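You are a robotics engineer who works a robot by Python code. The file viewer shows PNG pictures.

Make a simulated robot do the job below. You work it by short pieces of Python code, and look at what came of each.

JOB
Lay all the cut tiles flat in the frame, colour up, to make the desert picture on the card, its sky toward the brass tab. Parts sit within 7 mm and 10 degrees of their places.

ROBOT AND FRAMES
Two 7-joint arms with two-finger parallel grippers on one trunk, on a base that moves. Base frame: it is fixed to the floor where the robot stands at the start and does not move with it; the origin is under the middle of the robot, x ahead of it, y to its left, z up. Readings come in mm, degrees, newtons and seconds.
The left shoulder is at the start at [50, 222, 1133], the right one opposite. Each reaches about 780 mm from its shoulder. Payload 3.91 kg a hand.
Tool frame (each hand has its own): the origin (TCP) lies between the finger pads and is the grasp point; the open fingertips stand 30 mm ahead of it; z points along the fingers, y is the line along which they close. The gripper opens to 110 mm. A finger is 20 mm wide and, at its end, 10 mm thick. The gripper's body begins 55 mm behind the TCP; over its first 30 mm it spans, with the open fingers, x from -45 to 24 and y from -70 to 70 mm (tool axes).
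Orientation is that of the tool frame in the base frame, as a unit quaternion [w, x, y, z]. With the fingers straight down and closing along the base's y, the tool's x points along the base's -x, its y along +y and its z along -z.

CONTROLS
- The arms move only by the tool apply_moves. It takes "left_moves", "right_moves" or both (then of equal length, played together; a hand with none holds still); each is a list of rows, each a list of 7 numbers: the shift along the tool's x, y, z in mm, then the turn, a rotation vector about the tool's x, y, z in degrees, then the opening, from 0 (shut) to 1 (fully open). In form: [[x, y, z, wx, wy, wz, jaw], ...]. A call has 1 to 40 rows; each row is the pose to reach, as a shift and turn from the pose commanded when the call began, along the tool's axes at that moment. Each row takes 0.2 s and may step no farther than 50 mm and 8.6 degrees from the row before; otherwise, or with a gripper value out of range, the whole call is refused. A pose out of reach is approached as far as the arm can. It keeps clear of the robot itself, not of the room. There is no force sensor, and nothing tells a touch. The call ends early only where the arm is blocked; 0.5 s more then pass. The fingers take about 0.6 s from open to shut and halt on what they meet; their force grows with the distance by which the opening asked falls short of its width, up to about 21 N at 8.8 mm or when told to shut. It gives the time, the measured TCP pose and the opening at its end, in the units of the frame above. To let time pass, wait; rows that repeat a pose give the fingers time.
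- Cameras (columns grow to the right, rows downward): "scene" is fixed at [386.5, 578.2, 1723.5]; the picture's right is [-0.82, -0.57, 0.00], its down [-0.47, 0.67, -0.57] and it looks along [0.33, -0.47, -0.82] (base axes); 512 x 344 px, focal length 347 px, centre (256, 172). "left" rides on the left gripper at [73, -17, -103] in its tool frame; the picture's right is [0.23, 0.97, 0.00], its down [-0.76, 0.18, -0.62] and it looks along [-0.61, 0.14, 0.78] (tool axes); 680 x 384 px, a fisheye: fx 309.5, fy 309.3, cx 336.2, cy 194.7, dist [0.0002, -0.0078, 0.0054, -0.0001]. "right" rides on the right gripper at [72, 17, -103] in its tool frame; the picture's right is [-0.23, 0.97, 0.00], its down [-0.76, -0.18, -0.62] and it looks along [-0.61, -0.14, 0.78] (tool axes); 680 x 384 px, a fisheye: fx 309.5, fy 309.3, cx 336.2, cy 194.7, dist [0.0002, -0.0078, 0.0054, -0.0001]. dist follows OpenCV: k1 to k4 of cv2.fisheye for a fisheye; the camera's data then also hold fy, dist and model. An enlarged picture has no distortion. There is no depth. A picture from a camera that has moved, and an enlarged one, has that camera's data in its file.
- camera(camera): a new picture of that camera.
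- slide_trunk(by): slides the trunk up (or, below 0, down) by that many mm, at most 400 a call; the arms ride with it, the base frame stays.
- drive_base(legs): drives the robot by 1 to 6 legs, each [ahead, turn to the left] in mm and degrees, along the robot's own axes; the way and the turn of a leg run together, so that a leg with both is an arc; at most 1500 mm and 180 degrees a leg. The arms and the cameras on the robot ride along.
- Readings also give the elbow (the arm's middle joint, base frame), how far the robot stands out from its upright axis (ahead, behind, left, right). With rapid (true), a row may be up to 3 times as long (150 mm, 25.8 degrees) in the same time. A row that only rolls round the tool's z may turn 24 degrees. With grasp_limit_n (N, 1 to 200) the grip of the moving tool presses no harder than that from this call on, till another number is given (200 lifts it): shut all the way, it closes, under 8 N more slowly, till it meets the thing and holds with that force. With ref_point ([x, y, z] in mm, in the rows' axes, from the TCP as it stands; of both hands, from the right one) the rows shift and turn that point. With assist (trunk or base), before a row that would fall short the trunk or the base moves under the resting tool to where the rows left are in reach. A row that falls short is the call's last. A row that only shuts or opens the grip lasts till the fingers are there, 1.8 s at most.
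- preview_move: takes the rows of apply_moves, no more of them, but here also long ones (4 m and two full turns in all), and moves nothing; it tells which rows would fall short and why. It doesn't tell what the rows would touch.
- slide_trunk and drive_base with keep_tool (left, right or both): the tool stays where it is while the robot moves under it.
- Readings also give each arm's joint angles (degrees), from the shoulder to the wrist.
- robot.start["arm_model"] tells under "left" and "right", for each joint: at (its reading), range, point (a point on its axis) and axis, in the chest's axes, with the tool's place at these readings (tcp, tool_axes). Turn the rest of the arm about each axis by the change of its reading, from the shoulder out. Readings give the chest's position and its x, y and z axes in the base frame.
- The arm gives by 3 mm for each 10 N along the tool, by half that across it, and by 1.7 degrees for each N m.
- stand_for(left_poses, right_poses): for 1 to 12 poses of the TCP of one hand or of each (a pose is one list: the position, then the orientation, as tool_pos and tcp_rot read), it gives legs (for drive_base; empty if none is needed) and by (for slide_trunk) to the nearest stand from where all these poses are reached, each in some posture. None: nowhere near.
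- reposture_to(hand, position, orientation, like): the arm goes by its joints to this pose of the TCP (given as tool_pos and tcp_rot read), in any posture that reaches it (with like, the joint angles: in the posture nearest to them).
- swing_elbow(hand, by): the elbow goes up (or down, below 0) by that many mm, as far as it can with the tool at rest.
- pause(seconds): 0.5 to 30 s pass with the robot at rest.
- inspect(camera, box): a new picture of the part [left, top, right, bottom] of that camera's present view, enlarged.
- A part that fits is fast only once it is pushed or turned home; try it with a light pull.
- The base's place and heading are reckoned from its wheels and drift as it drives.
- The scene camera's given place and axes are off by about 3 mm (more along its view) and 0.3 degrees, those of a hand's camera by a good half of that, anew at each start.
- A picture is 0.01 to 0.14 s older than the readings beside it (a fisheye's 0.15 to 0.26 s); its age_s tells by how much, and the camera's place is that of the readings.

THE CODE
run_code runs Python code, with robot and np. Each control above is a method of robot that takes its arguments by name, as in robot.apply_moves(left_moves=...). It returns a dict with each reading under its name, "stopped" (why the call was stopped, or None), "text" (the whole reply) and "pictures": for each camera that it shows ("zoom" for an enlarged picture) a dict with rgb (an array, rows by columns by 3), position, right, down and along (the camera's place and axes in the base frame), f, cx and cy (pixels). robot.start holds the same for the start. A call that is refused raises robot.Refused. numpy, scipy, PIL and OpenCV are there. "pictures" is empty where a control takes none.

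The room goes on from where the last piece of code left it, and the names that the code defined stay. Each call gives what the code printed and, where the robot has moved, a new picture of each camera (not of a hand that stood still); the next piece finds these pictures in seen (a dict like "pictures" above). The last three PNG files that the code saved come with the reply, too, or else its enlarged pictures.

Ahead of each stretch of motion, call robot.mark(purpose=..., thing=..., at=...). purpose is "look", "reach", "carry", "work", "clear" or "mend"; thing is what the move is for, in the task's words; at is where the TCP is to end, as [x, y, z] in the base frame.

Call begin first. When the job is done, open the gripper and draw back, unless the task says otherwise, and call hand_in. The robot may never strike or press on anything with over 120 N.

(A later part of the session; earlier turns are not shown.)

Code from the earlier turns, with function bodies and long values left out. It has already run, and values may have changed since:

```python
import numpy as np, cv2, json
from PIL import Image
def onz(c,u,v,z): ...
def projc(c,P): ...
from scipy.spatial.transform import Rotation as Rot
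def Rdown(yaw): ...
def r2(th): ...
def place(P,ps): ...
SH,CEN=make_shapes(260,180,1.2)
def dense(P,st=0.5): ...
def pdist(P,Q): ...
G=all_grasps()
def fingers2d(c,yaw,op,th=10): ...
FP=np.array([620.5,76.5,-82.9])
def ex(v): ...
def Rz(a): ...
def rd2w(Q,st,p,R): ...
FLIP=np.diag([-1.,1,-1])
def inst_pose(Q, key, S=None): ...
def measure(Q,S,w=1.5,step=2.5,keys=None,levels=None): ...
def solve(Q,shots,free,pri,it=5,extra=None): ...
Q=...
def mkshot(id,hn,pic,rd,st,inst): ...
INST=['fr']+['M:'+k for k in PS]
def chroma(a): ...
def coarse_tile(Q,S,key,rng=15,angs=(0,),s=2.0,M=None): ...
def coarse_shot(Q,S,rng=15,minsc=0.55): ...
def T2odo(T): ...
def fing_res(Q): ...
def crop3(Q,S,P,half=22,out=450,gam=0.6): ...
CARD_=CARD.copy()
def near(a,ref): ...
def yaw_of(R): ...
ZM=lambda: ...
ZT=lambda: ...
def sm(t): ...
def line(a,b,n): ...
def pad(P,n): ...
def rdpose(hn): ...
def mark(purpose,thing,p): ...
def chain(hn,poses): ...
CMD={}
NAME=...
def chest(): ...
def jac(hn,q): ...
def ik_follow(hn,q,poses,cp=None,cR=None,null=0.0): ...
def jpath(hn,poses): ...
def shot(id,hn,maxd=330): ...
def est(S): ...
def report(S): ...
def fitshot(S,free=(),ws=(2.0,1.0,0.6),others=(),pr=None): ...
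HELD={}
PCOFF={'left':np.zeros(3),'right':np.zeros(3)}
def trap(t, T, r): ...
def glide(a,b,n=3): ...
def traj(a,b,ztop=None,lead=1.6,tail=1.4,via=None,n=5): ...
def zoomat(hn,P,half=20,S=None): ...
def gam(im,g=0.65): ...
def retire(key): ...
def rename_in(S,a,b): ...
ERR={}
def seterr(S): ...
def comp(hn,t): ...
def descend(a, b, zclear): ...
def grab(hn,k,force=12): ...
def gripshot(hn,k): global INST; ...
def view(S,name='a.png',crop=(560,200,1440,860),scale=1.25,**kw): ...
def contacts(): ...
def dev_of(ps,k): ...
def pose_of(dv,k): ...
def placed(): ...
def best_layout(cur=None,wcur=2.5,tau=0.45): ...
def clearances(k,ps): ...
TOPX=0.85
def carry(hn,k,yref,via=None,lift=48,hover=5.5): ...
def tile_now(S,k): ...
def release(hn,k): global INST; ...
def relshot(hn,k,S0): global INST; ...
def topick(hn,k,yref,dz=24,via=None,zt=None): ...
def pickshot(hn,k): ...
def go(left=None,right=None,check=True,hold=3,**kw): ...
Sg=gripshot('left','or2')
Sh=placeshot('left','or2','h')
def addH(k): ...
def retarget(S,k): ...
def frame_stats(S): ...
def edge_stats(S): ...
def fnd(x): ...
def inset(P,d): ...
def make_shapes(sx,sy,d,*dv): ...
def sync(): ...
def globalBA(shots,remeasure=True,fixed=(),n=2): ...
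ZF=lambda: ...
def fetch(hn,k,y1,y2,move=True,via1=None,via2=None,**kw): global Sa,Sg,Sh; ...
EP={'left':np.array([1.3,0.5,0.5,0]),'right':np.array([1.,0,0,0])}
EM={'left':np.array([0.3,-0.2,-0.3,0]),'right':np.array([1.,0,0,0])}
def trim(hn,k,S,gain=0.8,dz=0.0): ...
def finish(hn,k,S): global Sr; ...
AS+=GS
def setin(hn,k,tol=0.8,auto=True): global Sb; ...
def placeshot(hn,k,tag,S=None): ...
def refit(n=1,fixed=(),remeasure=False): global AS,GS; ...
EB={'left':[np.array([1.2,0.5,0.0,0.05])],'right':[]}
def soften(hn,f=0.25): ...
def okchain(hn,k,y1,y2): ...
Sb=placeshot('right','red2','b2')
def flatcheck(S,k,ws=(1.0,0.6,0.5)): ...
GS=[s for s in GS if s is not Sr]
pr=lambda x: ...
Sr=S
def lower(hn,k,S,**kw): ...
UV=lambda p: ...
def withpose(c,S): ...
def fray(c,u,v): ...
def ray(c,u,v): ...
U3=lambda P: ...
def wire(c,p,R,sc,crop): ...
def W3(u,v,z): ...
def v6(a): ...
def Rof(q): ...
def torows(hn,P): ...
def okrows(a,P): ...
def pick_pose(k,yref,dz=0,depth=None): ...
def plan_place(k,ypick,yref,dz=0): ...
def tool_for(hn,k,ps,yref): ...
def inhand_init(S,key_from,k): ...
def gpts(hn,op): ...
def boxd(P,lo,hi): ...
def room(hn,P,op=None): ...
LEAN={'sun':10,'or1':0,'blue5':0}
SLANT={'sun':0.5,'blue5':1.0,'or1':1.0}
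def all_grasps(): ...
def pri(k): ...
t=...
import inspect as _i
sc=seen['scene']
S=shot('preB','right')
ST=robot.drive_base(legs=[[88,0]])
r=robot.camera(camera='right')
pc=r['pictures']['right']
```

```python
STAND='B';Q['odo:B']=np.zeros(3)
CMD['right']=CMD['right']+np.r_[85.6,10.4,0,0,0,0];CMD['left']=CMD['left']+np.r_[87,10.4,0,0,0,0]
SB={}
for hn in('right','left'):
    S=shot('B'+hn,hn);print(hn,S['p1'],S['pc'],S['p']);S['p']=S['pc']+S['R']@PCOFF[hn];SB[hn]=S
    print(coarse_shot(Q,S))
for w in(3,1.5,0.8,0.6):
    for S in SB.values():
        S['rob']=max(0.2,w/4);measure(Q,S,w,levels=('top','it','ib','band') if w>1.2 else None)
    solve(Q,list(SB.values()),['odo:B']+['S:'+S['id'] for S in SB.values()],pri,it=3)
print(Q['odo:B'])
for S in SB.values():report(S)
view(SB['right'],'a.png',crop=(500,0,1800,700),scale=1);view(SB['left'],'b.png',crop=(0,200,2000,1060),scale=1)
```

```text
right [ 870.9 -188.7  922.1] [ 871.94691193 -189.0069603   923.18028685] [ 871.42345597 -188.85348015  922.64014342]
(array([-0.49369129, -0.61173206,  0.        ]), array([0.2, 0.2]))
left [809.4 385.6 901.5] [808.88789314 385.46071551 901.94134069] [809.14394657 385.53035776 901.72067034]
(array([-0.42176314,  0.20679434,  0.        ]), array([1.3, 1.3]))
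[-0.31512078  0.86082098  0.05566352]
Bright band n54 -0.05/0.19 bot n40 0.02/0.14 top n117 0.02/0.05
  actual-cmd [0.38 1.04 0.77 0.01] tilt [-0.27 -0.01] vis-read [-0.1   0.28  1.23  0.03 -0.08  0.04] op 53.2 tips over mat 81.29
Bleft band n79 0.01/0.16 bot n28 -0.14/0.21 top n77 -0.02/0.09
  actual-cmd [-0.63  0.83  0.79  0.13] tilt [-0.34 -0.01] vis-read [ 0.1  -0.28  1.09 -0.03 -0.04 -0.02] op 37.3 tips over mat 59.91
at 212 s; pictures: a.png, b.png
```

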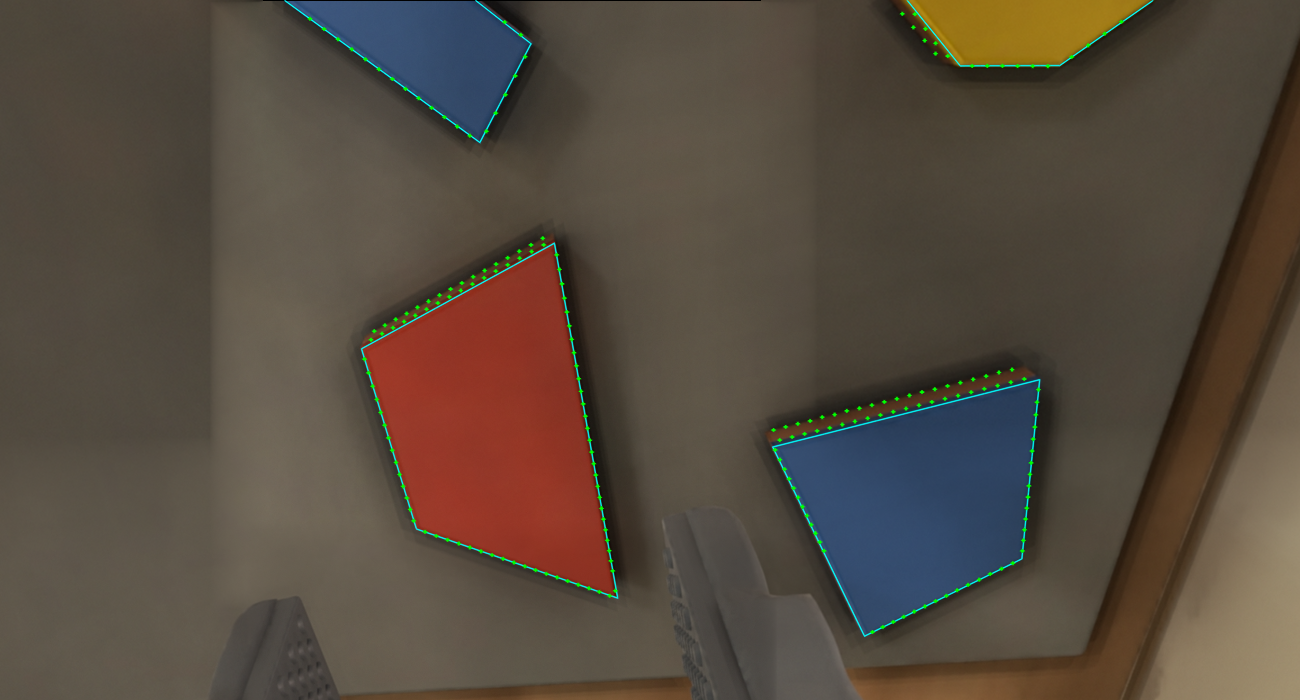

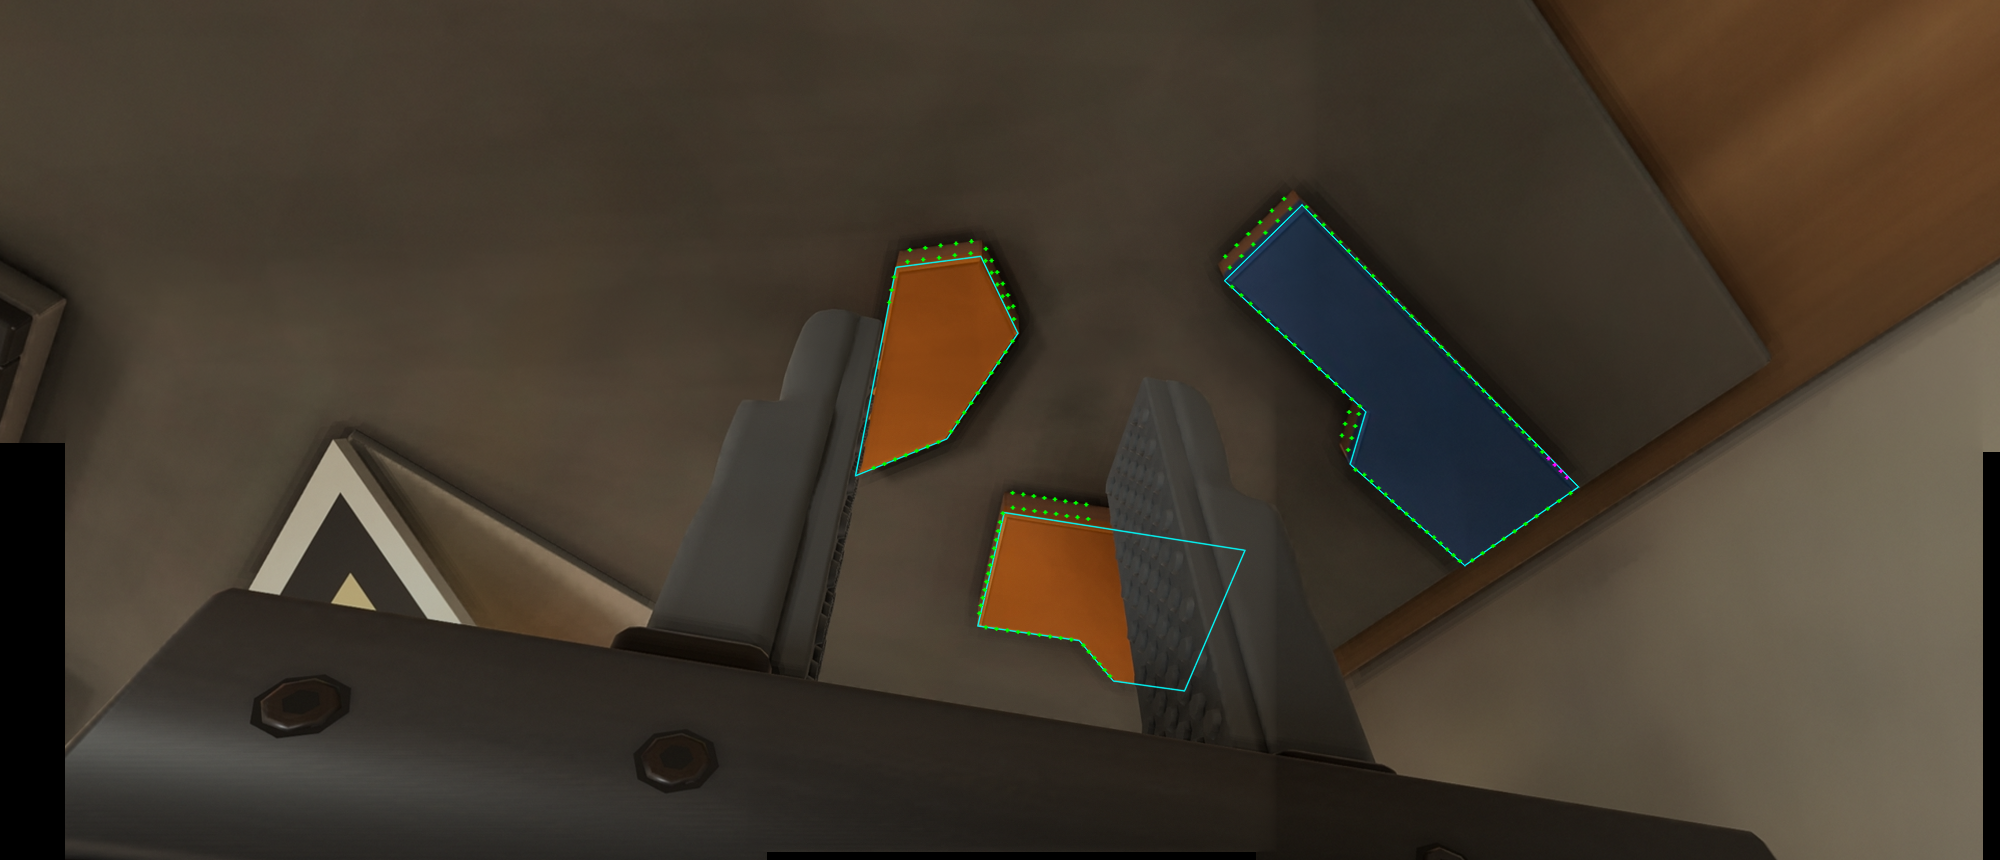

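```python
for hn,S in SB.items():
    seterr(S);EM[hn]=ERR[hn].copy();EB[hn]=[];AS.append(S)
EP['right']=np.array([0.8,0.3,1.0,0.0]);EP['left']=np.array([-0.3,0.9,0.6,0.05])
lib11='''
def slv(k,yaw): return Rdown(yaw)[:2,0]*SLANT.get(k,0)
def trajs(a,b,ztop,s0=None,s1=None,via=None,lead=1.6,tail=2.0,n=5):
    # like traj, but the first rise / last descent may be slanted (mm sideways per mm of height)
    a=v6(a);b=v6(b);up=ztop-a[2];dn=ztop-b[2];A=a.copy();B=b.copy()
    o0=np.zeros(2) if s0 is None else s0*max(up,0);o1=np.zeros(2) if s1 is None else s1*max(dn,0);A[:2]+=o0;B[:2]+=o1
    nu=max(3.5,1.57*up/26);nd=max(3.5,1.57*dn/26)
    while True:
        P=traj(A,B,ztop=ztop,via=via,lead=lead,tail=tail,n=n);N=len(P);t=np.arange(1,N+1.)
        P[:,:2]-=(1-sm(t/nu))[:,None]*o0+sm((t-(N-nd))/nd)[:,None]*o1
        if okrows(a,P):return P
        n=N+1
def tiledist(k,P,H):
    Rt=Rz(-(FP[2]+90));Cd=CARD_@Rt.T;e=Cd[3]-Cd[0];e[1]=0;Lc=np.linalg.norm(e);e/=Lc;Bc=np.array([e,[0,1,0],np.cross(e,[0,1,0])]);b=1e9
    X=np.c_[dense(SH[k],4) if False else SH[k],np.full(len(SH[k]),-Q['thk'][0])]
    for q in P:
        R=Rof(q);Wp=(X@(R@FLIP@ex([H[4],H[5],0])@Rz(H[3])).T+q[:3]+R@H[:3])@Rt.T
        b=min(b,boxd((Wp-Cd[0])@Bc.T,[0,-302,-200],[Lc,0,1]).min())
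    return round(float(b),1)
def path_pick(hn,k,yref,a,dz=24,via=None,zt=None,**kw):
    t=comp(hn,pick_pose(k,yref,dz));return trajs(a,t,zt or ZF()+72,s1=slv(k,t[3]),via=via,**{'lead':1.8,'tail':1.8,**kw})
def topick(hn,k,yref,dz=24,via=None,zt=None,**kw):
    mark('reach',NAME[k],pick_pose(k,yref))
    EP[hn]=0.5*EP[hn]+0.5*ERR[hn];ERR[hn]=EM[hn].copy()
    P=path_pick(hn,k,yref,CMD[hn],dz,via,zt,**kw);r=room(hn,P);print('room',r,len(P))
    assert min(v[0] for v in r.values())>8
    go(**{hn:P})
def carry(hn,k,yref,via=None,lift=48,hover=4.0,lead=1.6):
    lay,gm,worst=best_layout(k);ps=pose_of(lay[k],k);t,zset,over=tool_for(hn,k,ps,yref)
    print(k,'dev',lay[k].round(2),'layout min gap %.2f'%gm,'fingers over',over)
    hv=t.copy();hv[2]=zset+Q['thk'][0]+TOPX+hover
    e=ERR[hn].copy();ERR[hn]=EP[hn].copy();hv=comp(hn,hv);ERR[hn]=e
    P=trajs(CMD[hn],hv,CMD[hn][2]+lift,s0=slv(k,CMD[hn][3]),via=via,lead=lead,tail=2.2)
    r=room(hn,P,G[k]['w']);td=tiledist(k,P,Q['H:'+k]);print('room',r,'tile-card',td,len(P))
    assert min(v[0] for v in r.values())>5 and td>8
    mark('carry',NAME[k],t);EM[hn]=0.5*EM[hn]+0.5*ERR[hn];ERR[hn]=EP[hn].copy()
    go(**{hn:P})
'''
exec(lib11)
def simH(k,y):
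    q=pick_pose(k,y);R=Rof(q);p,Rq=inst_pose(Q,'M:'+k);M=FLIP@R.T@Rq;M1_=ex([0,-LEAN.get(k,0),0])@M;yaw=np.degrees(np.arctan2(M1_[1,0],M1_[0,0]))
    return np.r_[R.T@(p-q[:3]),yaw,Rot.from_matrix(M@Rz(-yaw)).as_rotvec(degrees=True)[:2]]
def simjob(hn,k,y1,y2,a,via1=None,via2=None,zt=None,lift=48,**kw):
    P1=path_pick(hn,k,y1,a,via=via1,zt=zt,**kw);g=pick_pose(k,y1);P2=line(P1[-1],g,4)
    hv=plan_place(k,g[3],y2,13.5);hv[4]=G[k]['w'];g2=g.copy();g2[4]=G[k]['w']
    P3=trajs(g2,hv,g[2]+lift,s0=slv(k,g[3]),via=via2,tail=2.2)
    print(k,'pick',np.round(g,1),np.round(UV(g)),'place',np.round(hv,1),np.round(UV(hv)))
    print('  in ',len(P1),room(hn,P1));print('  down',room(hn,P2));print('  out',len(P3),room(hn,P3),'tile-card',tiledist(k,P3,simH(k,y1)))
    e=hv.copy();e[2]-=8;e[4]+=4.5
    return e,(P1,P2,P3)
a=CMD['right'];PS={}
for k,y1,y2 in[('red1',-74,97),('blue5',18,79),('sun',39,97),('blue3',61,187)]:
    a,PS[k]=simjob('right',k,y1,y2,a)
a=CMD['left']
for k,y1,y2 in[('or3',-55,58),('or1',-51,7),('blue1',9,7)]:
    a,PS[k]=simjob('left',k,y1,y2,a)
```

```text
red1 pick [ 871.1 -188.3  848.6  -73.5   52.7    0. ] [ 841. -296.] place [577.8  53.6 871.2  97.2  40.7   0. ] [580. -19.]
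  in  5 {'sill': (84.0, 'body', 0), 'wall': (119.0, 'body', 0), 'card': (80.2, 'cam', 4), 'counter': (115.5, 'bulge', 4)}
  down {'sill': (84.1, 'body', 3), 'wall': (119.1, 'body', 3), 'card': (63.4, 'cam', 3), 'counter': (111.1, 'bulge', 3)}
  out 28 {'sill': (84.1, 'body', 0), 'wall': (119.1, 'body', 0), 'card': (49.6, 'fing', 9), 'counter': (112.7, 'bulge', 0)} tile-card 40.4
blue5 pick [ 954.  -204.8  848.6   18.3   63.7    0. ] [ 921. -322.] place [686.7 -29.9 871.2  79.1  51.7   0. ] [ 678. -116.]
  in  17 {'sill': (36.0, 'bulge', 16), 'wall': (70.2, 'wrist', 16), 'card': (58.6, 'fing', 7), 'counter': (74.4, 'body', 16)}
  down {'sill': (11.5, 'bulge', 3), 'wall': (46.2, 'wrist', 3), 'card': (116.7, 'body', 3), 'counter': (73.7, 'body', 0)}
  out 15 {'sill': (20.5, 'bulge', 0), 'wall': (55.0, 'wrist', 0), 'card': (56.1, 'fing', 8), 'counter': (74.3, 'body', 0)} tile-card 44.2
sun pick [ 956.1 -108.2  848.7   38.7   37.1   10. ] [ 935. -227.] place [616.6  19.  870.7  97.2  25.1  10. ] [614. -58.]
  in  13 {'sill': (18.1, 'bulge', 12), 'wall': (51.8, 'bulge', 12), 'card': (21.1, 'fing', 6), 'counter': (158.0, 'body', 10)}
  down {'sill': (11.3, 'bulge', 3), 'wall': (41.0, 'bulge', 3), 'card': (25.3, 'body', 3), 'counter': (159.7, 'body', 0)}
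  out 15 {'sill': (13.6, 'bulge', 0), 'wall': (44.9, 'bulge', 0), 'card': (19.9, 'fing', 4), 'counter': (159.7, 'body', 1)} tile-card 7.6
blue3 pick [864.2 -78.  848.6  61.5  28.7   0. ] [ 848. -185.] place [643.1 122.2 871.2 187.2  16.7   0. ] [653.  41.]
  in  13 {'sill': (77.0, 'body', 12), 'wall': (112.0, 'body', 12), 'card': (13.3, 'fing', 9), 'counter': (193.8, 'cam', 12)}
  down {'sill': (76.5, 'body', 3), 'wall': (111.5, 'body', 3), 'card': (13.0, 'fing', 3), 'counter': (188.4, 'cam', 3)}
  out 23 {'sill': (76.5, 'body', 0), 'wall': (111.5, 'body', 0), 'card': (3.0, 'fing', 4), 'counter': (190.6, 'cam', 0)} tile-card -1.6
or3 pick [811.9 369.1 848.6 -55.1  37.8   0. ] [852. 265.] place [611.2  68.5 871.2  58.2  25.8   0. ] [615.  -8.]
  in  6 {'sill': (70.9, 'body', 5), 'wall': (105.9, 'body', 5), 'card': (80.5, 'bulge', 5), 'counter': (668.4, 'bulge', 5)}
  down {'sill': (70.9, 'body', 0), 'wall': (105.9, 'body', 0), 'card': (69.7, 'bulge', 3), 'counter': (668.3, 'bulge', 1)}
  out 21 {'sill': (71.4, 'body', 0), 'wall': (106.4, 'body', 0), 'card': (37.2, 'fing', 6), 'counter': (345.2, 'cam', 20)} tile-card 17.4
or1 pick [878.5 360.8 848.6 -51.5  68.6   0. ] [917. 248.] place [551.3 177.1 871.2   7.2  56.6   0. ] [569. 107.]
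  in  21 {'sill': (18.6, 'body', 20), 'wall': (53.6, 'body', 20), 'card': (23.3, 'fing', 12), 'counter': (344.8, 'cam', 0)}
  down {'sill': (6.7, 'body', 3), 'wall': (41.7, 'body', 3), 'card': (43.1, 'bulge', 3), 'counter': (652.1, 'bulge', 3)}
  out 16 {'sill': (11.4, 'body', 0), 'wall': (46.4, 'body', 0), 'card': (51.4, 'bulge', 0), 'counter': (508.4, 'body', 15)} tile-card 49.1
blue1 pick [865.  431.5 848.6   9.   30.7   0. ] [912. 320.] place [616.8 204.4 871.2   7.2  18.7   0. ] [638. 126.]
  in  16 {'sill': (22.6, 'bulge', 14), 'wall': (54.6, 'wrist', 15), 'card': (55.1, 'fing', 7), 'counter': (508.3, 'body', 0)}
  down {'sill': (22.7, 'bulge', 0), 'wall': (54.7, 'wrist', 0), 'card': (111.5, 'body', 3), 'counter': (719.8, 'body', 0)}
  out 15 {'sill': (23.1, 'bulge', 0), 'wall': (55.1, 'wrist', 0), 'card': (57.3, 'fing', 6), 'counter': (527.4, 'body', 14)} tile-card 34.2
at 212 s; pictures: none, as the robot has not moved
```

```python
okchain('right','red1',-74,97)
t=comp('right',pick_pose('red1',-74,24));mark('reach',NAME['red1'],pick_pose('red1',-74))
go(right=line(CMD['right'],t,4))
fetch('right','red1',-74,97,move=False)
view(Sh,'b.png')
```

```text
Traceback (most recent call last):
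  File "code99", line 1, in <module>
    okchain('right','red1',-74,97)
    ~~~~~~~^^^^^^^^^^^^^^^^^^^^^^^
  File "code68", line 10, in okchain
    a=pick_pose(k,y1,24);b=plan_place(k,a[3],y2,14);t=chain(hn,[CMD[hn]+[0,0,25,0,0],a,pick_pose(k,y1),a+[0,0,24,0,0],b+[0,0,20,0,0],b,b-[0,0,14,0,0]]);print(t);return 'every row' in t
                                                                ~~~~~~~^~~~~~~~~~~~~
ValueError: operands could not be broadcast together with shapes (6,) (5,)
at 212 s; pictures: none, as the robot has not moved
```

```python
def dz6(z): return np.array([0,0,z,0,0,0.])
def okchain(hn,k,y1,y2):
    a=pick_pose(k,y1,24);b=plan_place(k,a[3],y2,14)
    t=chain(hn,[CMD[hn]+dz6(25),a,pick_pose(k,y1),pick_pose(k,y1,48),b+dz6(20),b,b-dz6(14)]);print(t);return 'every row' in t
if okchain('right','red1',-74,97):
    t=comp('right',pick_pose('red1',-74,24));mark('reach',NAME['red1'],pick_pose('red1',-74))
    go(right=line(CMD['right'],t,4))
    Sa=pickshot('right','red1');view(Sa,'a.png');print(Sa['ok'])
```

```text
every row is in reach
red1a band n56 -0.02/0.09 bot n40 -0.03/0.04 top n119 0.01/0.05
  actual-cmd [ 1.16  0.97 -0.96  0.02] tilt [-0.21 -0.11] vis-read [ 0.45  0.16  0.04  0.03 -0.06 -0.02] op 53.2 tips over mat 27.78
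  tile refit [-0.15  0.16 -0.09] {'M:red1': (93, 1.0), 'M:blue3': (21, 1.0), 'M:blue5': (82, 1.0), 'M:sun': (19, 1.0)}
  colour check 0.95 [0. 0.]
  finger room [(6.3, 'M:red1'), (21.4, 'M:blue5'), (45.2, 'M:blue3')]
True
at 213 s; pictures: scene, right, a.png
```

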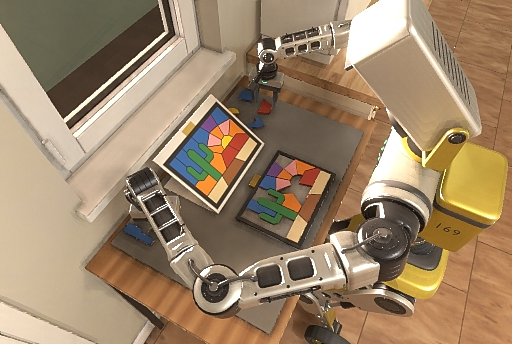

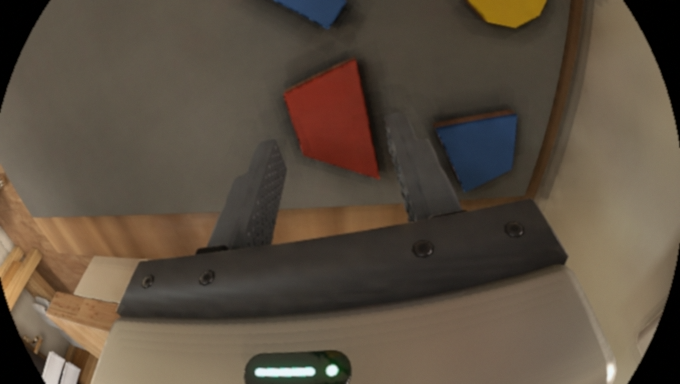

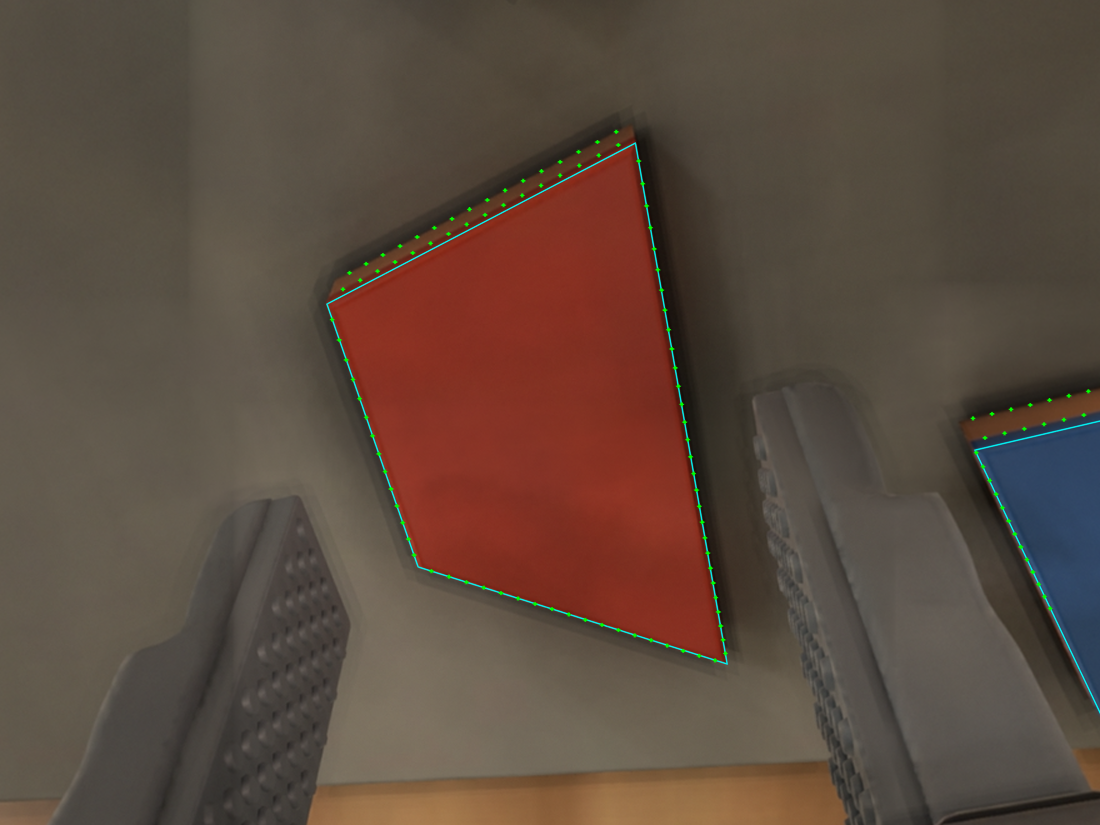

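```python
EP['right']=np.array([1.3,0.4,-0.4,0.0]);EP['left']=np.array([0.2,0.9,-0.6,0.05]);EM['right']=ERR['right'].copy()
def lift_off(hn,k,y2,**kw):
    global Sg,Sh
    grab(hn,k);Sg=gripshot(hn,k);addH(k)
    assert abs(ST[hn+'_opening']-G[k]['w'])<3
    carry(hn,k,y2,**kw);Sh=placeshot(hn,k,'h');GS.extend([Sa,Sg,Sh]);view(Sh,'b.png')
lift_off('right','red1',97)
```

```text
red1 opening 40.2 width 40.7 t 216.0
red1g band n60 -0.03/0.09 bot n41 -0.06/0.10 top n73 0.02/0.06
  actual-cmd [ 0.98  1.45 -0.45  0.09] tilt [-0.16 -0.05] vis-read [ 0.83 -0.16 -0.18  0.03 -0.07  0.  ] op 40.2 tips over mat 6.12
  shift on closing [-0.07 -0.   -0.14]
  in hand [ -0.42   2.36  27.41 179.79   0.     0.  ]
red1 dev [ 0.17  0.   -0.  ] layout min gap 0.96 fingers over ['sand2', 'brown']
room {'sill': (85.5, 'body', 0), 'wall': (120.5, 'body', 0), 'card': (51.4, 'fing', 9), 'counter': (112.3, 'bulge', 0)} tile-card 41.6 28
red1h band n105 -0.03/0.10 bot n47 -0.10/0.15 ib n6 0.07/0.10 top n329 0.01/0.06
  actual-cmd [ 0.72  0.56 -1.41  0.06] tilt [-0.05 -0.2 ] vis-read [ 1.45  0.38 -0.15 -0.02 -0.07  0.04] op 40.0 tips over mat 27.72
  slip [ 0.04  0.04 -0.02  0.06 -0.08  0.06] moved {}
  off target [-0.55  0.15  0.08] bottom over floor 12.57 tips over floor 18.67 
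  clear now {'sand2': 0.99, 'or2': 1.89, 'brown': 1.27, 'red2': 2.17} at target {'sand2': 1.47, 'or2': 1.79, 'brown': 1.86, 'red2': 1.87} worst [('blue2', 'blue3', np.float64(0.96)), ('or1', 'sand1', np.float64(0.96)), ('armL', 'or1', np.float64(1.03))]
at 222 s; pictures: scene, right, b.png
```

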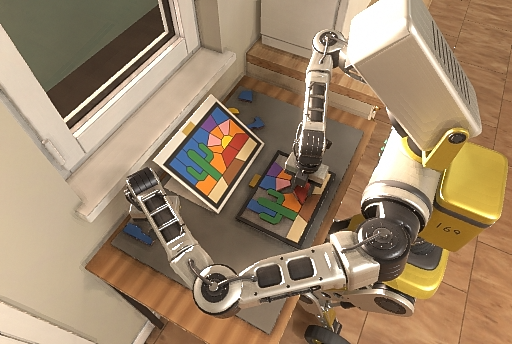

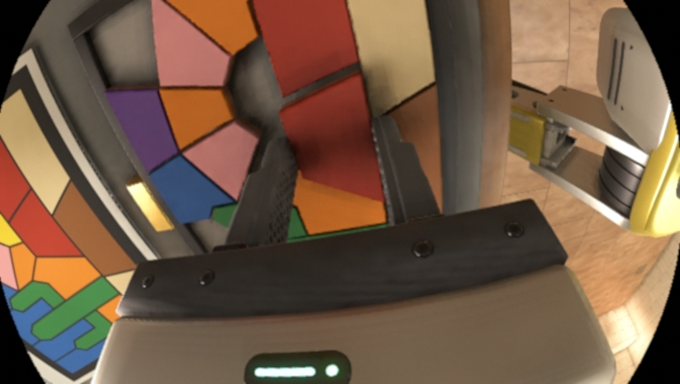

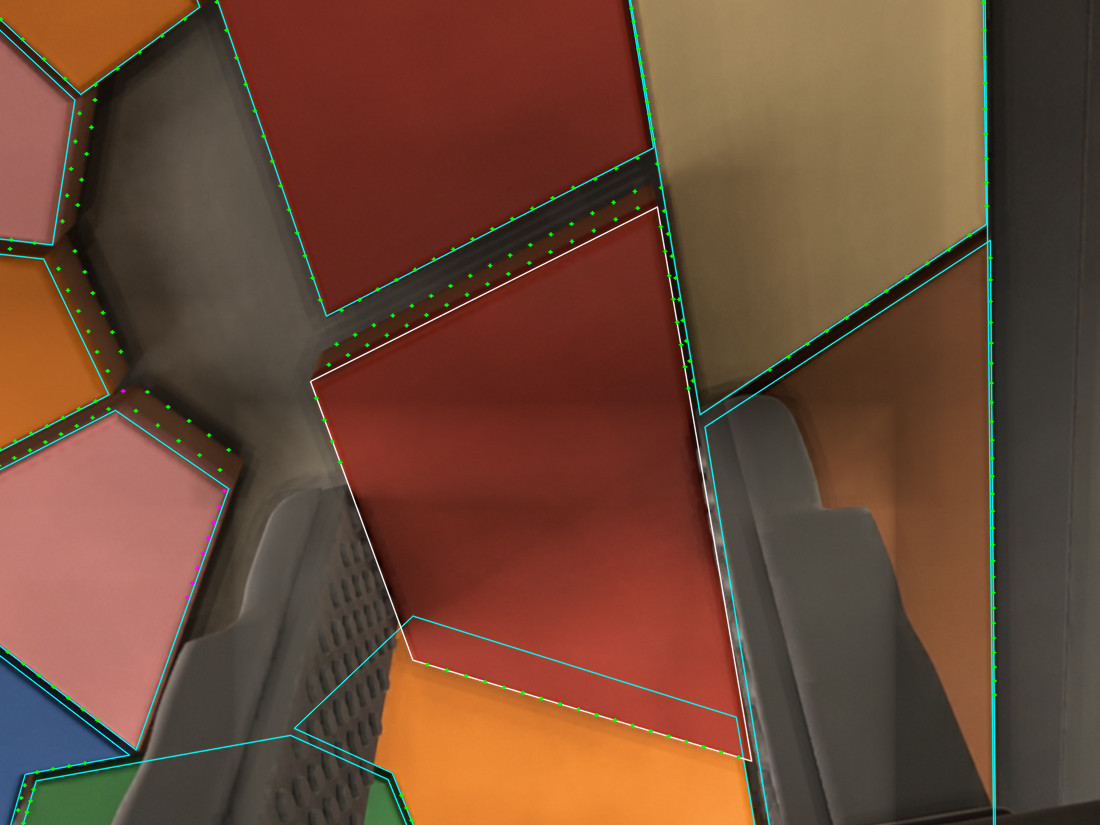

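```python
import dis
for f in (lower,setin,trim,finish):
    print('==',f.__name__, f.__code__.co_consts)
dis.dis(lower)
```

```text
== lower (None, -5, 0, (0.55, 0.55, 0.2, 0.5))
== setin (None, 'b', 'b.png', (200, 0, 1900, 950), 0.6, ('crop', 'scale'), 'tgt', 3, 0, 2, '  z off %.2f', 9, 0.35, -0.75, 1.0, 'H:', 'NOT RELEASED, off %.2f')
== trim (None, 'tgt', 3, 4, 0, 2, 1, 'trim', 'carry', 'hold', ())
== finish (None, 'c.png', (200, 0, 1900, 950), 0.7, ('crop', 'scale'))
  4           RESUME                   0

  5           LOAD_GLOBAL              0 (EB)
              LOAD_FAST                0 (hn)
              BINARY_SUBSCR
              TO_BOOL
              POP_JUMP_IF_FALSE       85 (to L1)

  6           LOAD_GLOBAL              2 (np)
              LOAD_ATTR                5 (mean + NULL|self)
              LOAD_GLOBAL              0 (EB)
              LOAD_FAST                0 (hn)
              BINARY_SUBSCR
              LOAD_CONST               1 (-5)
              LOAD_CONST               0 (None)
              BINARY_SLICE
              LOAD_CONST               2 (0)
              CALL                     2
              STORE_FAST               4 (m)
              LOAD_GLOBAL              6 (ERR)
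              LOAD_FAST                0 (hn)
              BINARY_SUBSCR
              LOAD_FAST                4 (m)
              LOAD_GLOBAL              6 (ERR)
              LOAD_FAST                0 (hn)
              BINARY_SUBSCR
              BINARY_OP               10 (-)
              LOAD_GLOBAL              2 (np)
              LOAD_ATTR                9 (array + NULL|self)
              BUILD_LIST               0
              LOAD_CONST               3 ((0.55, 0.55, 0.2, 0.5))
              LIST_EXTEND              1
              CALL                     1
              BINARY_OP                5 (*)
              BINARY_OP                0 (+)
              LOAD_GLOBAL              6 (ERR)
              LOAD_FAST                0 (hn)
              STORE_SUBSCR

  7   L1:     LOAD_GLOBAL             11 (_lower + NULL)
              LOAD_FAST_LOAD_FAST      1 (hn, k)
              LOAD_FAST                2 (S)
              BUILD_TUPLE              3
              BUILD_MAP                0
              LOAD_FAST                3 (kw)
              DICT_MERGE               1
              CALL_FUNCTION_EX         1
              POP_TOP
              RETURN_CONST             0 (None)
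at 222 s; pictures: none, as the robot has not moved
```

```python
setin('right','red1');print(EB['right'],HELD)
```

```text
red1b band n89 -0.01/0.09 bot n30 -0.13/0.20 ib n3 0.03/0.11 top n300 0.00/0.05
  actual-cmd [ 1.38  0.16 -1.19  0.12] tilt [ 0.02 -0.14] vis-read [ 1.82 -0.33  0.41 -0.04 -0.1   0.04] op 40.0 tips over mat 19.93
  slip [-0.01 -0.01 -0.03 -0.03 -0.06 -0.02] moved {}
  off target [ 0.78 -0.34  0.08] bottom over floor 4.81 tips over floor 10.88 
  clear now {'sand2': 2.26, 'or2': 1.81, 'brown': 2.53, 'red2': 1.32} at target {'sand2': 1.49, 'or2': 1.87, 'brown': 1.84, 'red2': 1.92} worst [('blue2', 'blue3', np.float64(0.94)), ('or1', 'sand1', np.float64(0.96)), ('blue3', 'blue4', np.float64(1.02))]
  z off 0.22
NOT RELEASED, off 0.83
[] {'right': 'H:red1'}
at 224 s; pictures: scene, right, b.png
```

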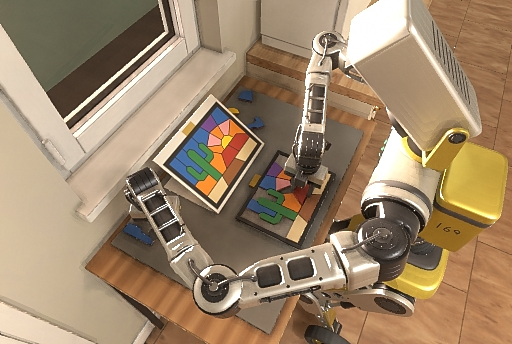

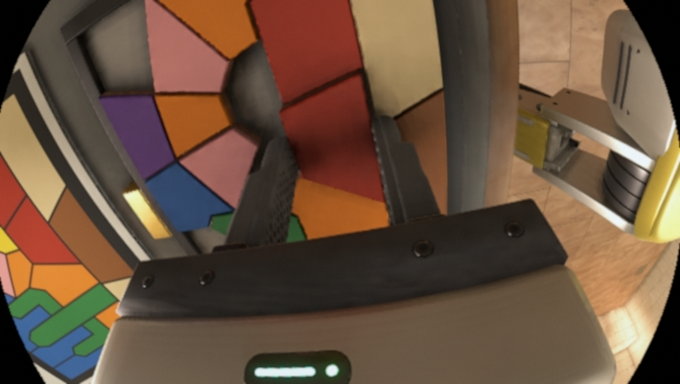

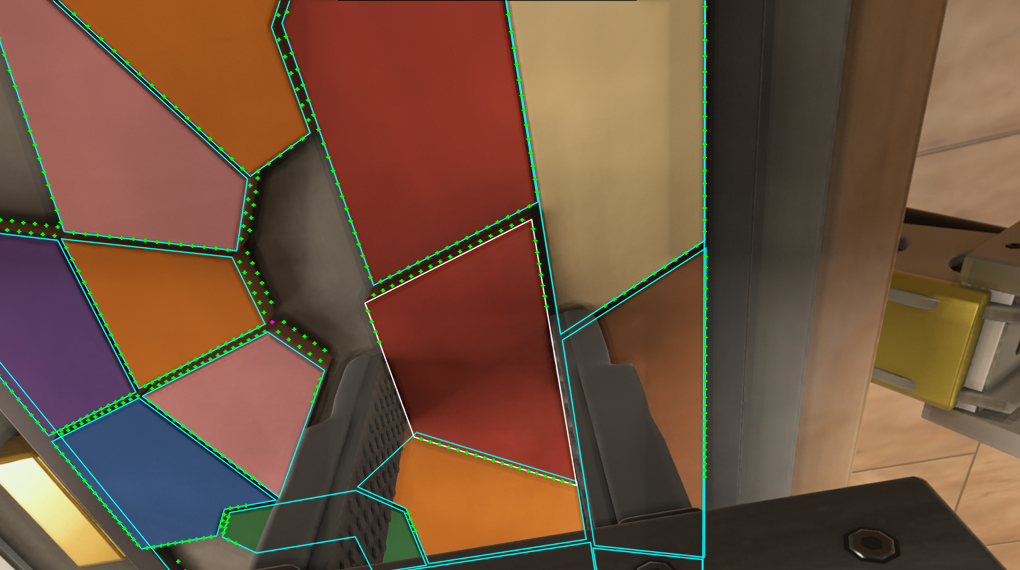

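```python
def gaps_if(k,ps):
    global INST
    I0=INST;Q['I:'+k]=np.array(ps);INST=[x for x in INST if x!='H:'+k]+['I:'+k]
    lay,gm,w=best_layout();out={}
    for j in lay:
        c=clearances(j,pose_of(lay[j],j));out[j]=(min(c.values()),c.get(k))
    INST=I0;del Q['I:'+k];return out
print(gaps_if('red1',tile_now(Sb,'red1')[0]));print(gaps_if('red1',Sb['tgt']))
```

```text
{'blue1': (1.25, None), 'blue3': (0.94, None), 'blue5': (1.31, None), 'or1': (0.96, None), 'or3': (1.18, 1.61), 'sun': (0.89, 0.89)}
{'blue1': (1.25, None), 'blue3': (0.94, None), 'blue5': (1.31, None), 'or1': (0.96, None), 'or3': (1.27, 2.06), 'sun': (1.22, 1.22)}
at 224 s; pictures: none, as the robot has not moved
```

```python
EB['right'].append(ERR['right'].copy())
trim('right','red1',Sb,gain=0.6)
Sb=placeshot('right','red1','c')
print(gaps_if('red1',tile_now(Sb,'red1')[0]))
if np.abs(Sb['off'][:2]).max()<0.75: finish('right','red1',Sb)
```

```text
trim [-0.71  0.35  0.   -0.08]
red1c band n90 -0.02/0.10 bot n46 -0.08/0.13 ib n3 0.04/0.24 top n299 0.00/0.04
  actual-cmd [ 1.18  0.81 -1.28  0.18] tilt [ 0.04 -0.13] vis-read [ 0.72  0.39  0.32 -0.02 -0.09  0.02] op 40.0 tips over mat 19.83
  slip [ 0.01  0.02 -0.01  0.03 -0.03  0.01] moved {}
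  off target [0.16 0.52 0.12] bottom over floor 4.73 tips over floor 10.79 
  clear now {'sand2': 1.79, 'or2': 1.32, 'brown': 2.0, 'red2': 2.35} at target {'sand2': 1.49, 'or2': 1.88, 'brown': 1.85, 'red2': 1.93} worst [('blue2', 'blue3', np.float64(0.93)), ('or1', 'sand1', np.float64(0.96)), ('blue3', 'blue4', np.float64(1.02))]
{'blue1': (1.25, None), 'blue3': (0.94, None), 'blue5': (1.32, None), 'or1': (0.96, None), 'or3': (1.24, 1.98), 'sun': (1.12, 1.12)}
red1r band n90 -0.01/0.11 bot n30 -0.13/0.20 ib n2 0.05/0.11 top n313 -0.00/0.05
  actual-cmd [ 1.17  0.81 -1.35  0.18] tilt [ 0.03 -0.14] vis-read [ 0.71  0.38  0.25 -0.03 -0.1   0.02] op 44.0 tips over mat 19.77
  moved {} 
  dev [-0.2   0.1   0.16] clear {'sand2': 1.74, 'or2': 1.4, 'brown': 1.88, 'red2': 2.32} layout [('blue2', 'blue3', np.float64(0.94)), ('or1', 'sand1', np.float64(0.96)), ('armL', 'or1', np.float64(1.03))]
at 226 s; pictures: scene, right, c.png
```

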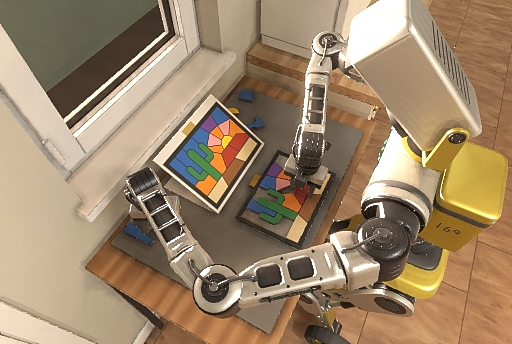

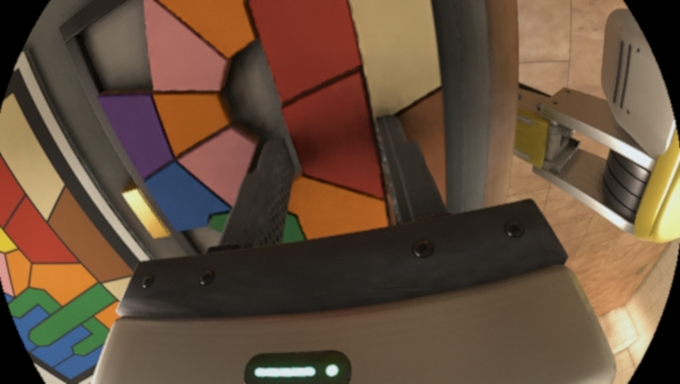

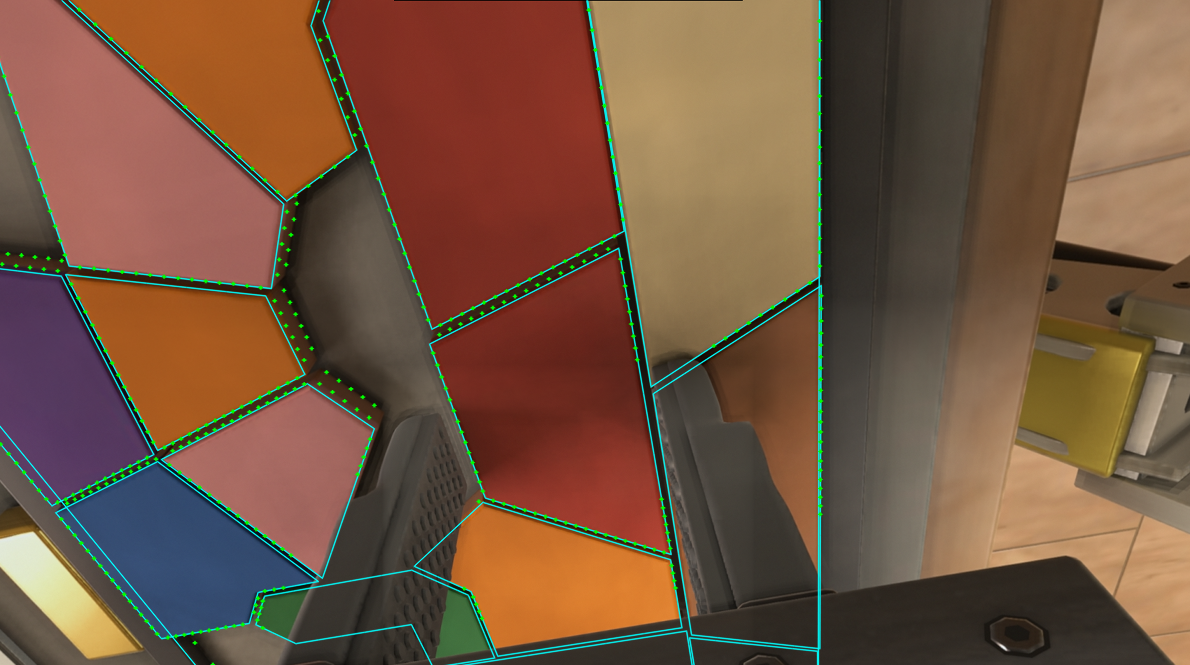

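```python
refit();seterr(Sr);print(Q['odo:B'])
def grab(hn,k,force=12):
    t=pick_pose(k,CMD[hn][3]);mark('reach',NAME[k],t);t[2]-=(0.5 if hn=='left' else 0.1)
    P=line(CMD[hn],comp(hn,t),5) if SLANT.get(k,0) else descend(CMD[hn],comp(hn,t),ZT()+30+8)
    go(**{hn:P})
    c=CMD[hn].copy();c[4]=0
    go(**{hn:[c]},grasp_limit_n=force,check=False)
    print(k,'opening',ST[hn+'_opening'],'width %.1f'%G[k]['w'],'t',ST['t'])
for k,y in(('blue5',18),('sun',39),('or1',-51)):
    o=[]
    for dz in(0,2,4,6,8):
        t=pick_pose(k,y,dz);F=fingers2d(t[:2]+30*Rof(t)[:2,2],t[3],t[4]);o.append(sorted([(round(float(min(pdist(f,place(SH[x[2:]],Q[x])) for f in F)),1),x) for x in INST if x[0]=='M'])[:2])
    print(k,o)
if okchain('right','blue5',18,79):
    topick('right','blue5',18);Sa=pickshot('right','blue5');view(Sa,'a.png');print(Sa['ok'])
```

```text
{'shape': [259.94, 179.95, 0.67, 0.47, -0.24, 0.07], 'thk': [8.7, 2.5], 'zm': [813.06], 'frd': [261.54, 181.53, 12.0, 8.05, 13.34], 'fr': [607.35, 82.41, -82.82], 'mt:left': [-1.26, 0.08, -0.44, -0.07, -0.11, 0.15], 'mt:right': [1.02, 1.52, -1.79, 0.04, -0.0, -0.12], 'fing': [0.66, -0.03]}
zi [1.01] {'sand2': [-1.06, 0.0, 0.27], 'or2': [-0.13, 0.45, -0.12], 'blue2': [0.2, -0.7, 0.1], 'armL': [-0.19, -0.51, -0.41], 'blue4': [-0.29, 0.49, 0.17], 'trunk': [-0.32, -0.66, -0.14], 'pink1': [-0.28, 0.46, 0.46], 'purple': [-0.04, 0.11, -0.03], 'or4': [0.7, 0.31, 0.35], 'sand1': [-1.15, -0.05, 0.22], 'brown': [-1.58, -0.44, -0.03], 'armR': [-0.56, 0.1, -0.09], 'pink2': [0.72, -0.75, 0.23], 'red2': [1.04, -1.18, 0.03], 'or5': [0.52, -0.27, 0.53], 'red1': [-0.2, 0.18, 0.19]} 18s
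[('blue2g', 0.85), ('pink2g', 0.9)]
[0.33970917 0.93274561 0.06527767]
blue5 [[(6.0, 'M:blue5'), (42.8, 'M:sun')], [(6.0, 'M:blue5'), (43.4, 'M:sun')], [(6.0, 'M:blue5'), (43.9, 'M:sun')], [(6.0, 'M:blue5'), (44.6, 'M:sun')], [(6.0, 'M:blue5'), (45.4, 'M:sun')]]
sun [[(6.0, 'M:sun'), (36.9, 'M:blue5')], [(6.0, 'M:sun'), (36.6, 'M:blue5')], [(6.0, 'M:sun'), (36.2, 'M:blue5')], [(6.0, 'M:sun'), (35.9, 'M:blue5')], [(6.0, 'M:sun'), (35.5, 'M:blue5')]]
or1 [[(6.0, 'M:or1'), (12.8, 'M:or3')], [(6.0, 'M:or1'), (11.2, 'M:or3')], [(6.0, 'M:or1'), (9.6, 'M:or3')], [(6.0, 'M:or1'), (7.9, 'M:or3')], [(6.0, 'M:or1'), (6.3, 'M:or3')]]
every row is in reach
room {'sill': (36.8, 'bulge', 16), 'wall': (70.9, 'wrist', 16), 'card': (58.9, 'fing', 7), 'counter': (74.8, 'body', 16)} 17
blue5a band n54 0.05/0.08 bot n56 0.00/0.03 top n73 0.04/0.05
  actual-cmd [ 0.3   0.3  -0.29  0.18] tilt [-0.45  0.09] vis-read [ 1.15  0.17  0.2   0.03  0.01 -0.14] op 63.1 tips over mat 29.91
  tile refit [ 0.23 -0.15  0.03] {'M:blue3': (59, 1.0), 'M:blue5': (91, 1.0), 'M:sun': (33, 1.0)}
  colour check 0.94 [-0.4 -0.3]
  finger room [(5.7, 'M:blue5'), (43.3, 'M:sun'), (73.4, 'M:blue3')]
True
at 230 s; pictures: scene, right, a.png
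```

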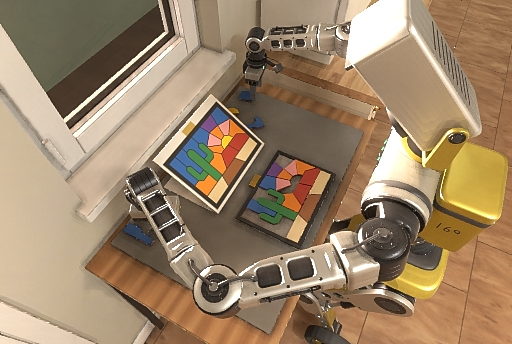

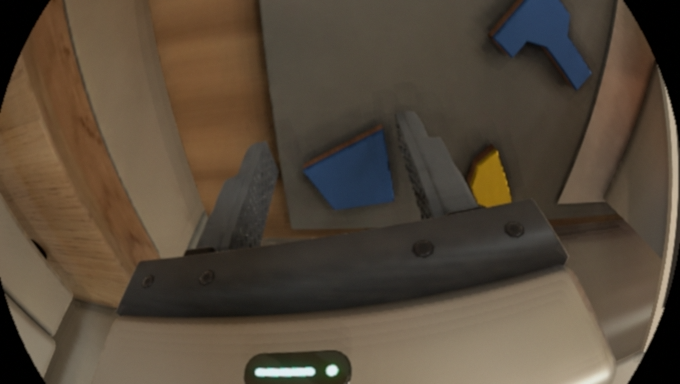

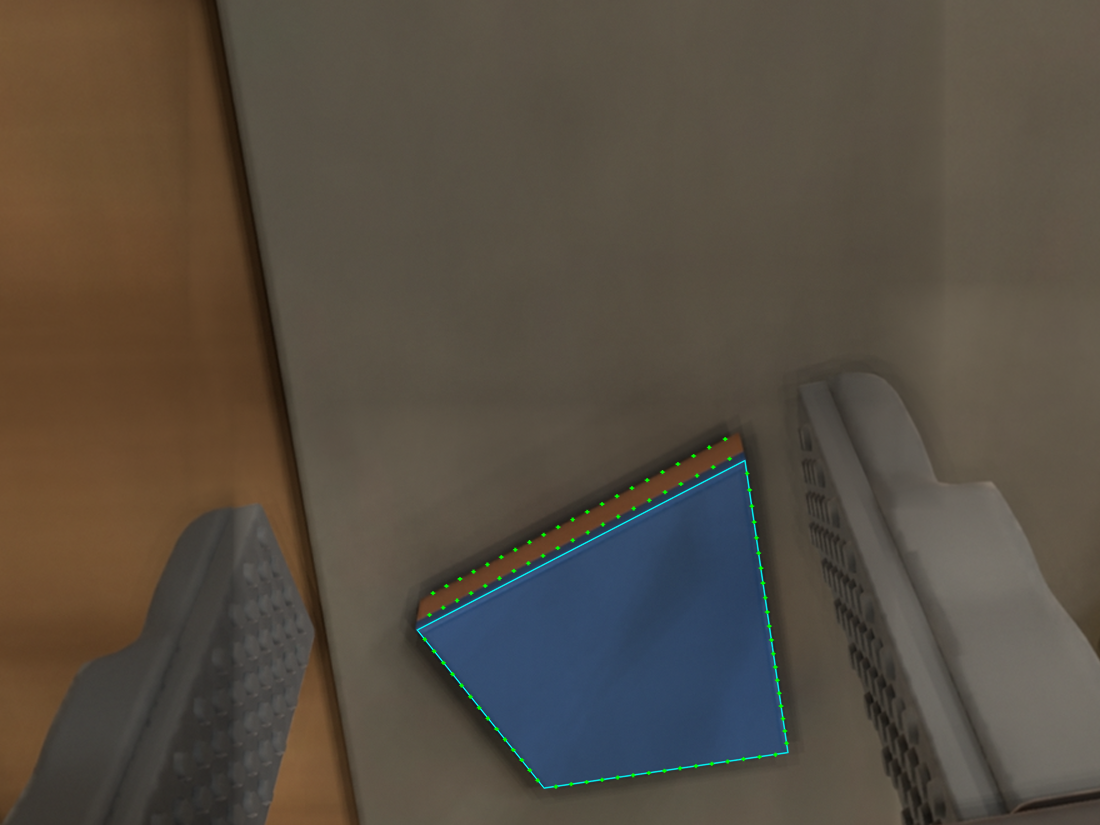

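```python
z=robot.inspect(camera='scene',box=[200,15,310,115])['pictures']['zoom']
im=cv2.resize(z['rgb'],None,fx=2.5,fy=2.5,interpolation=cv2.INTER_CUBIC)
def drawp(P,col,closed=False):
    u=projc(z,np.array(P,float))*2.5
    cv2.polylines(im,[np.int32(u)],closed,col,1,cv2.LINE_AA)
drawp([W3(982,100,980),W3(982,-334,980),W3(1018,-334,980)],(255,0,0));drawp([W3(982,100,955),W3(982,-334,955),W3(982,-334,980)],(255,0,0))
e=est(Sa)[0];q=np.r_[e,63,0]
for part,X in gpts('right',63).items():
    if part in('bulge','flange','wrist'):
        for u in projc(z,X@Rof(q).T+q[:3])*2.5: cv2.circle(im,tuple(np.int32(u)),1,(0,255,0) if part=='bulge' else (0,255,255),-1)
Image.fromarray(im).save('a.png');print(im.shape,ST['right_joint angles'],ST['right_elbow'])
```

```text
(860, 1280, 3) [87.8, 33.3, -103.3, 49.3, 97.8, -78.0, 4.2] [658.5, -303.2, 1120.4]
at 230 s; pictures: a.png
```

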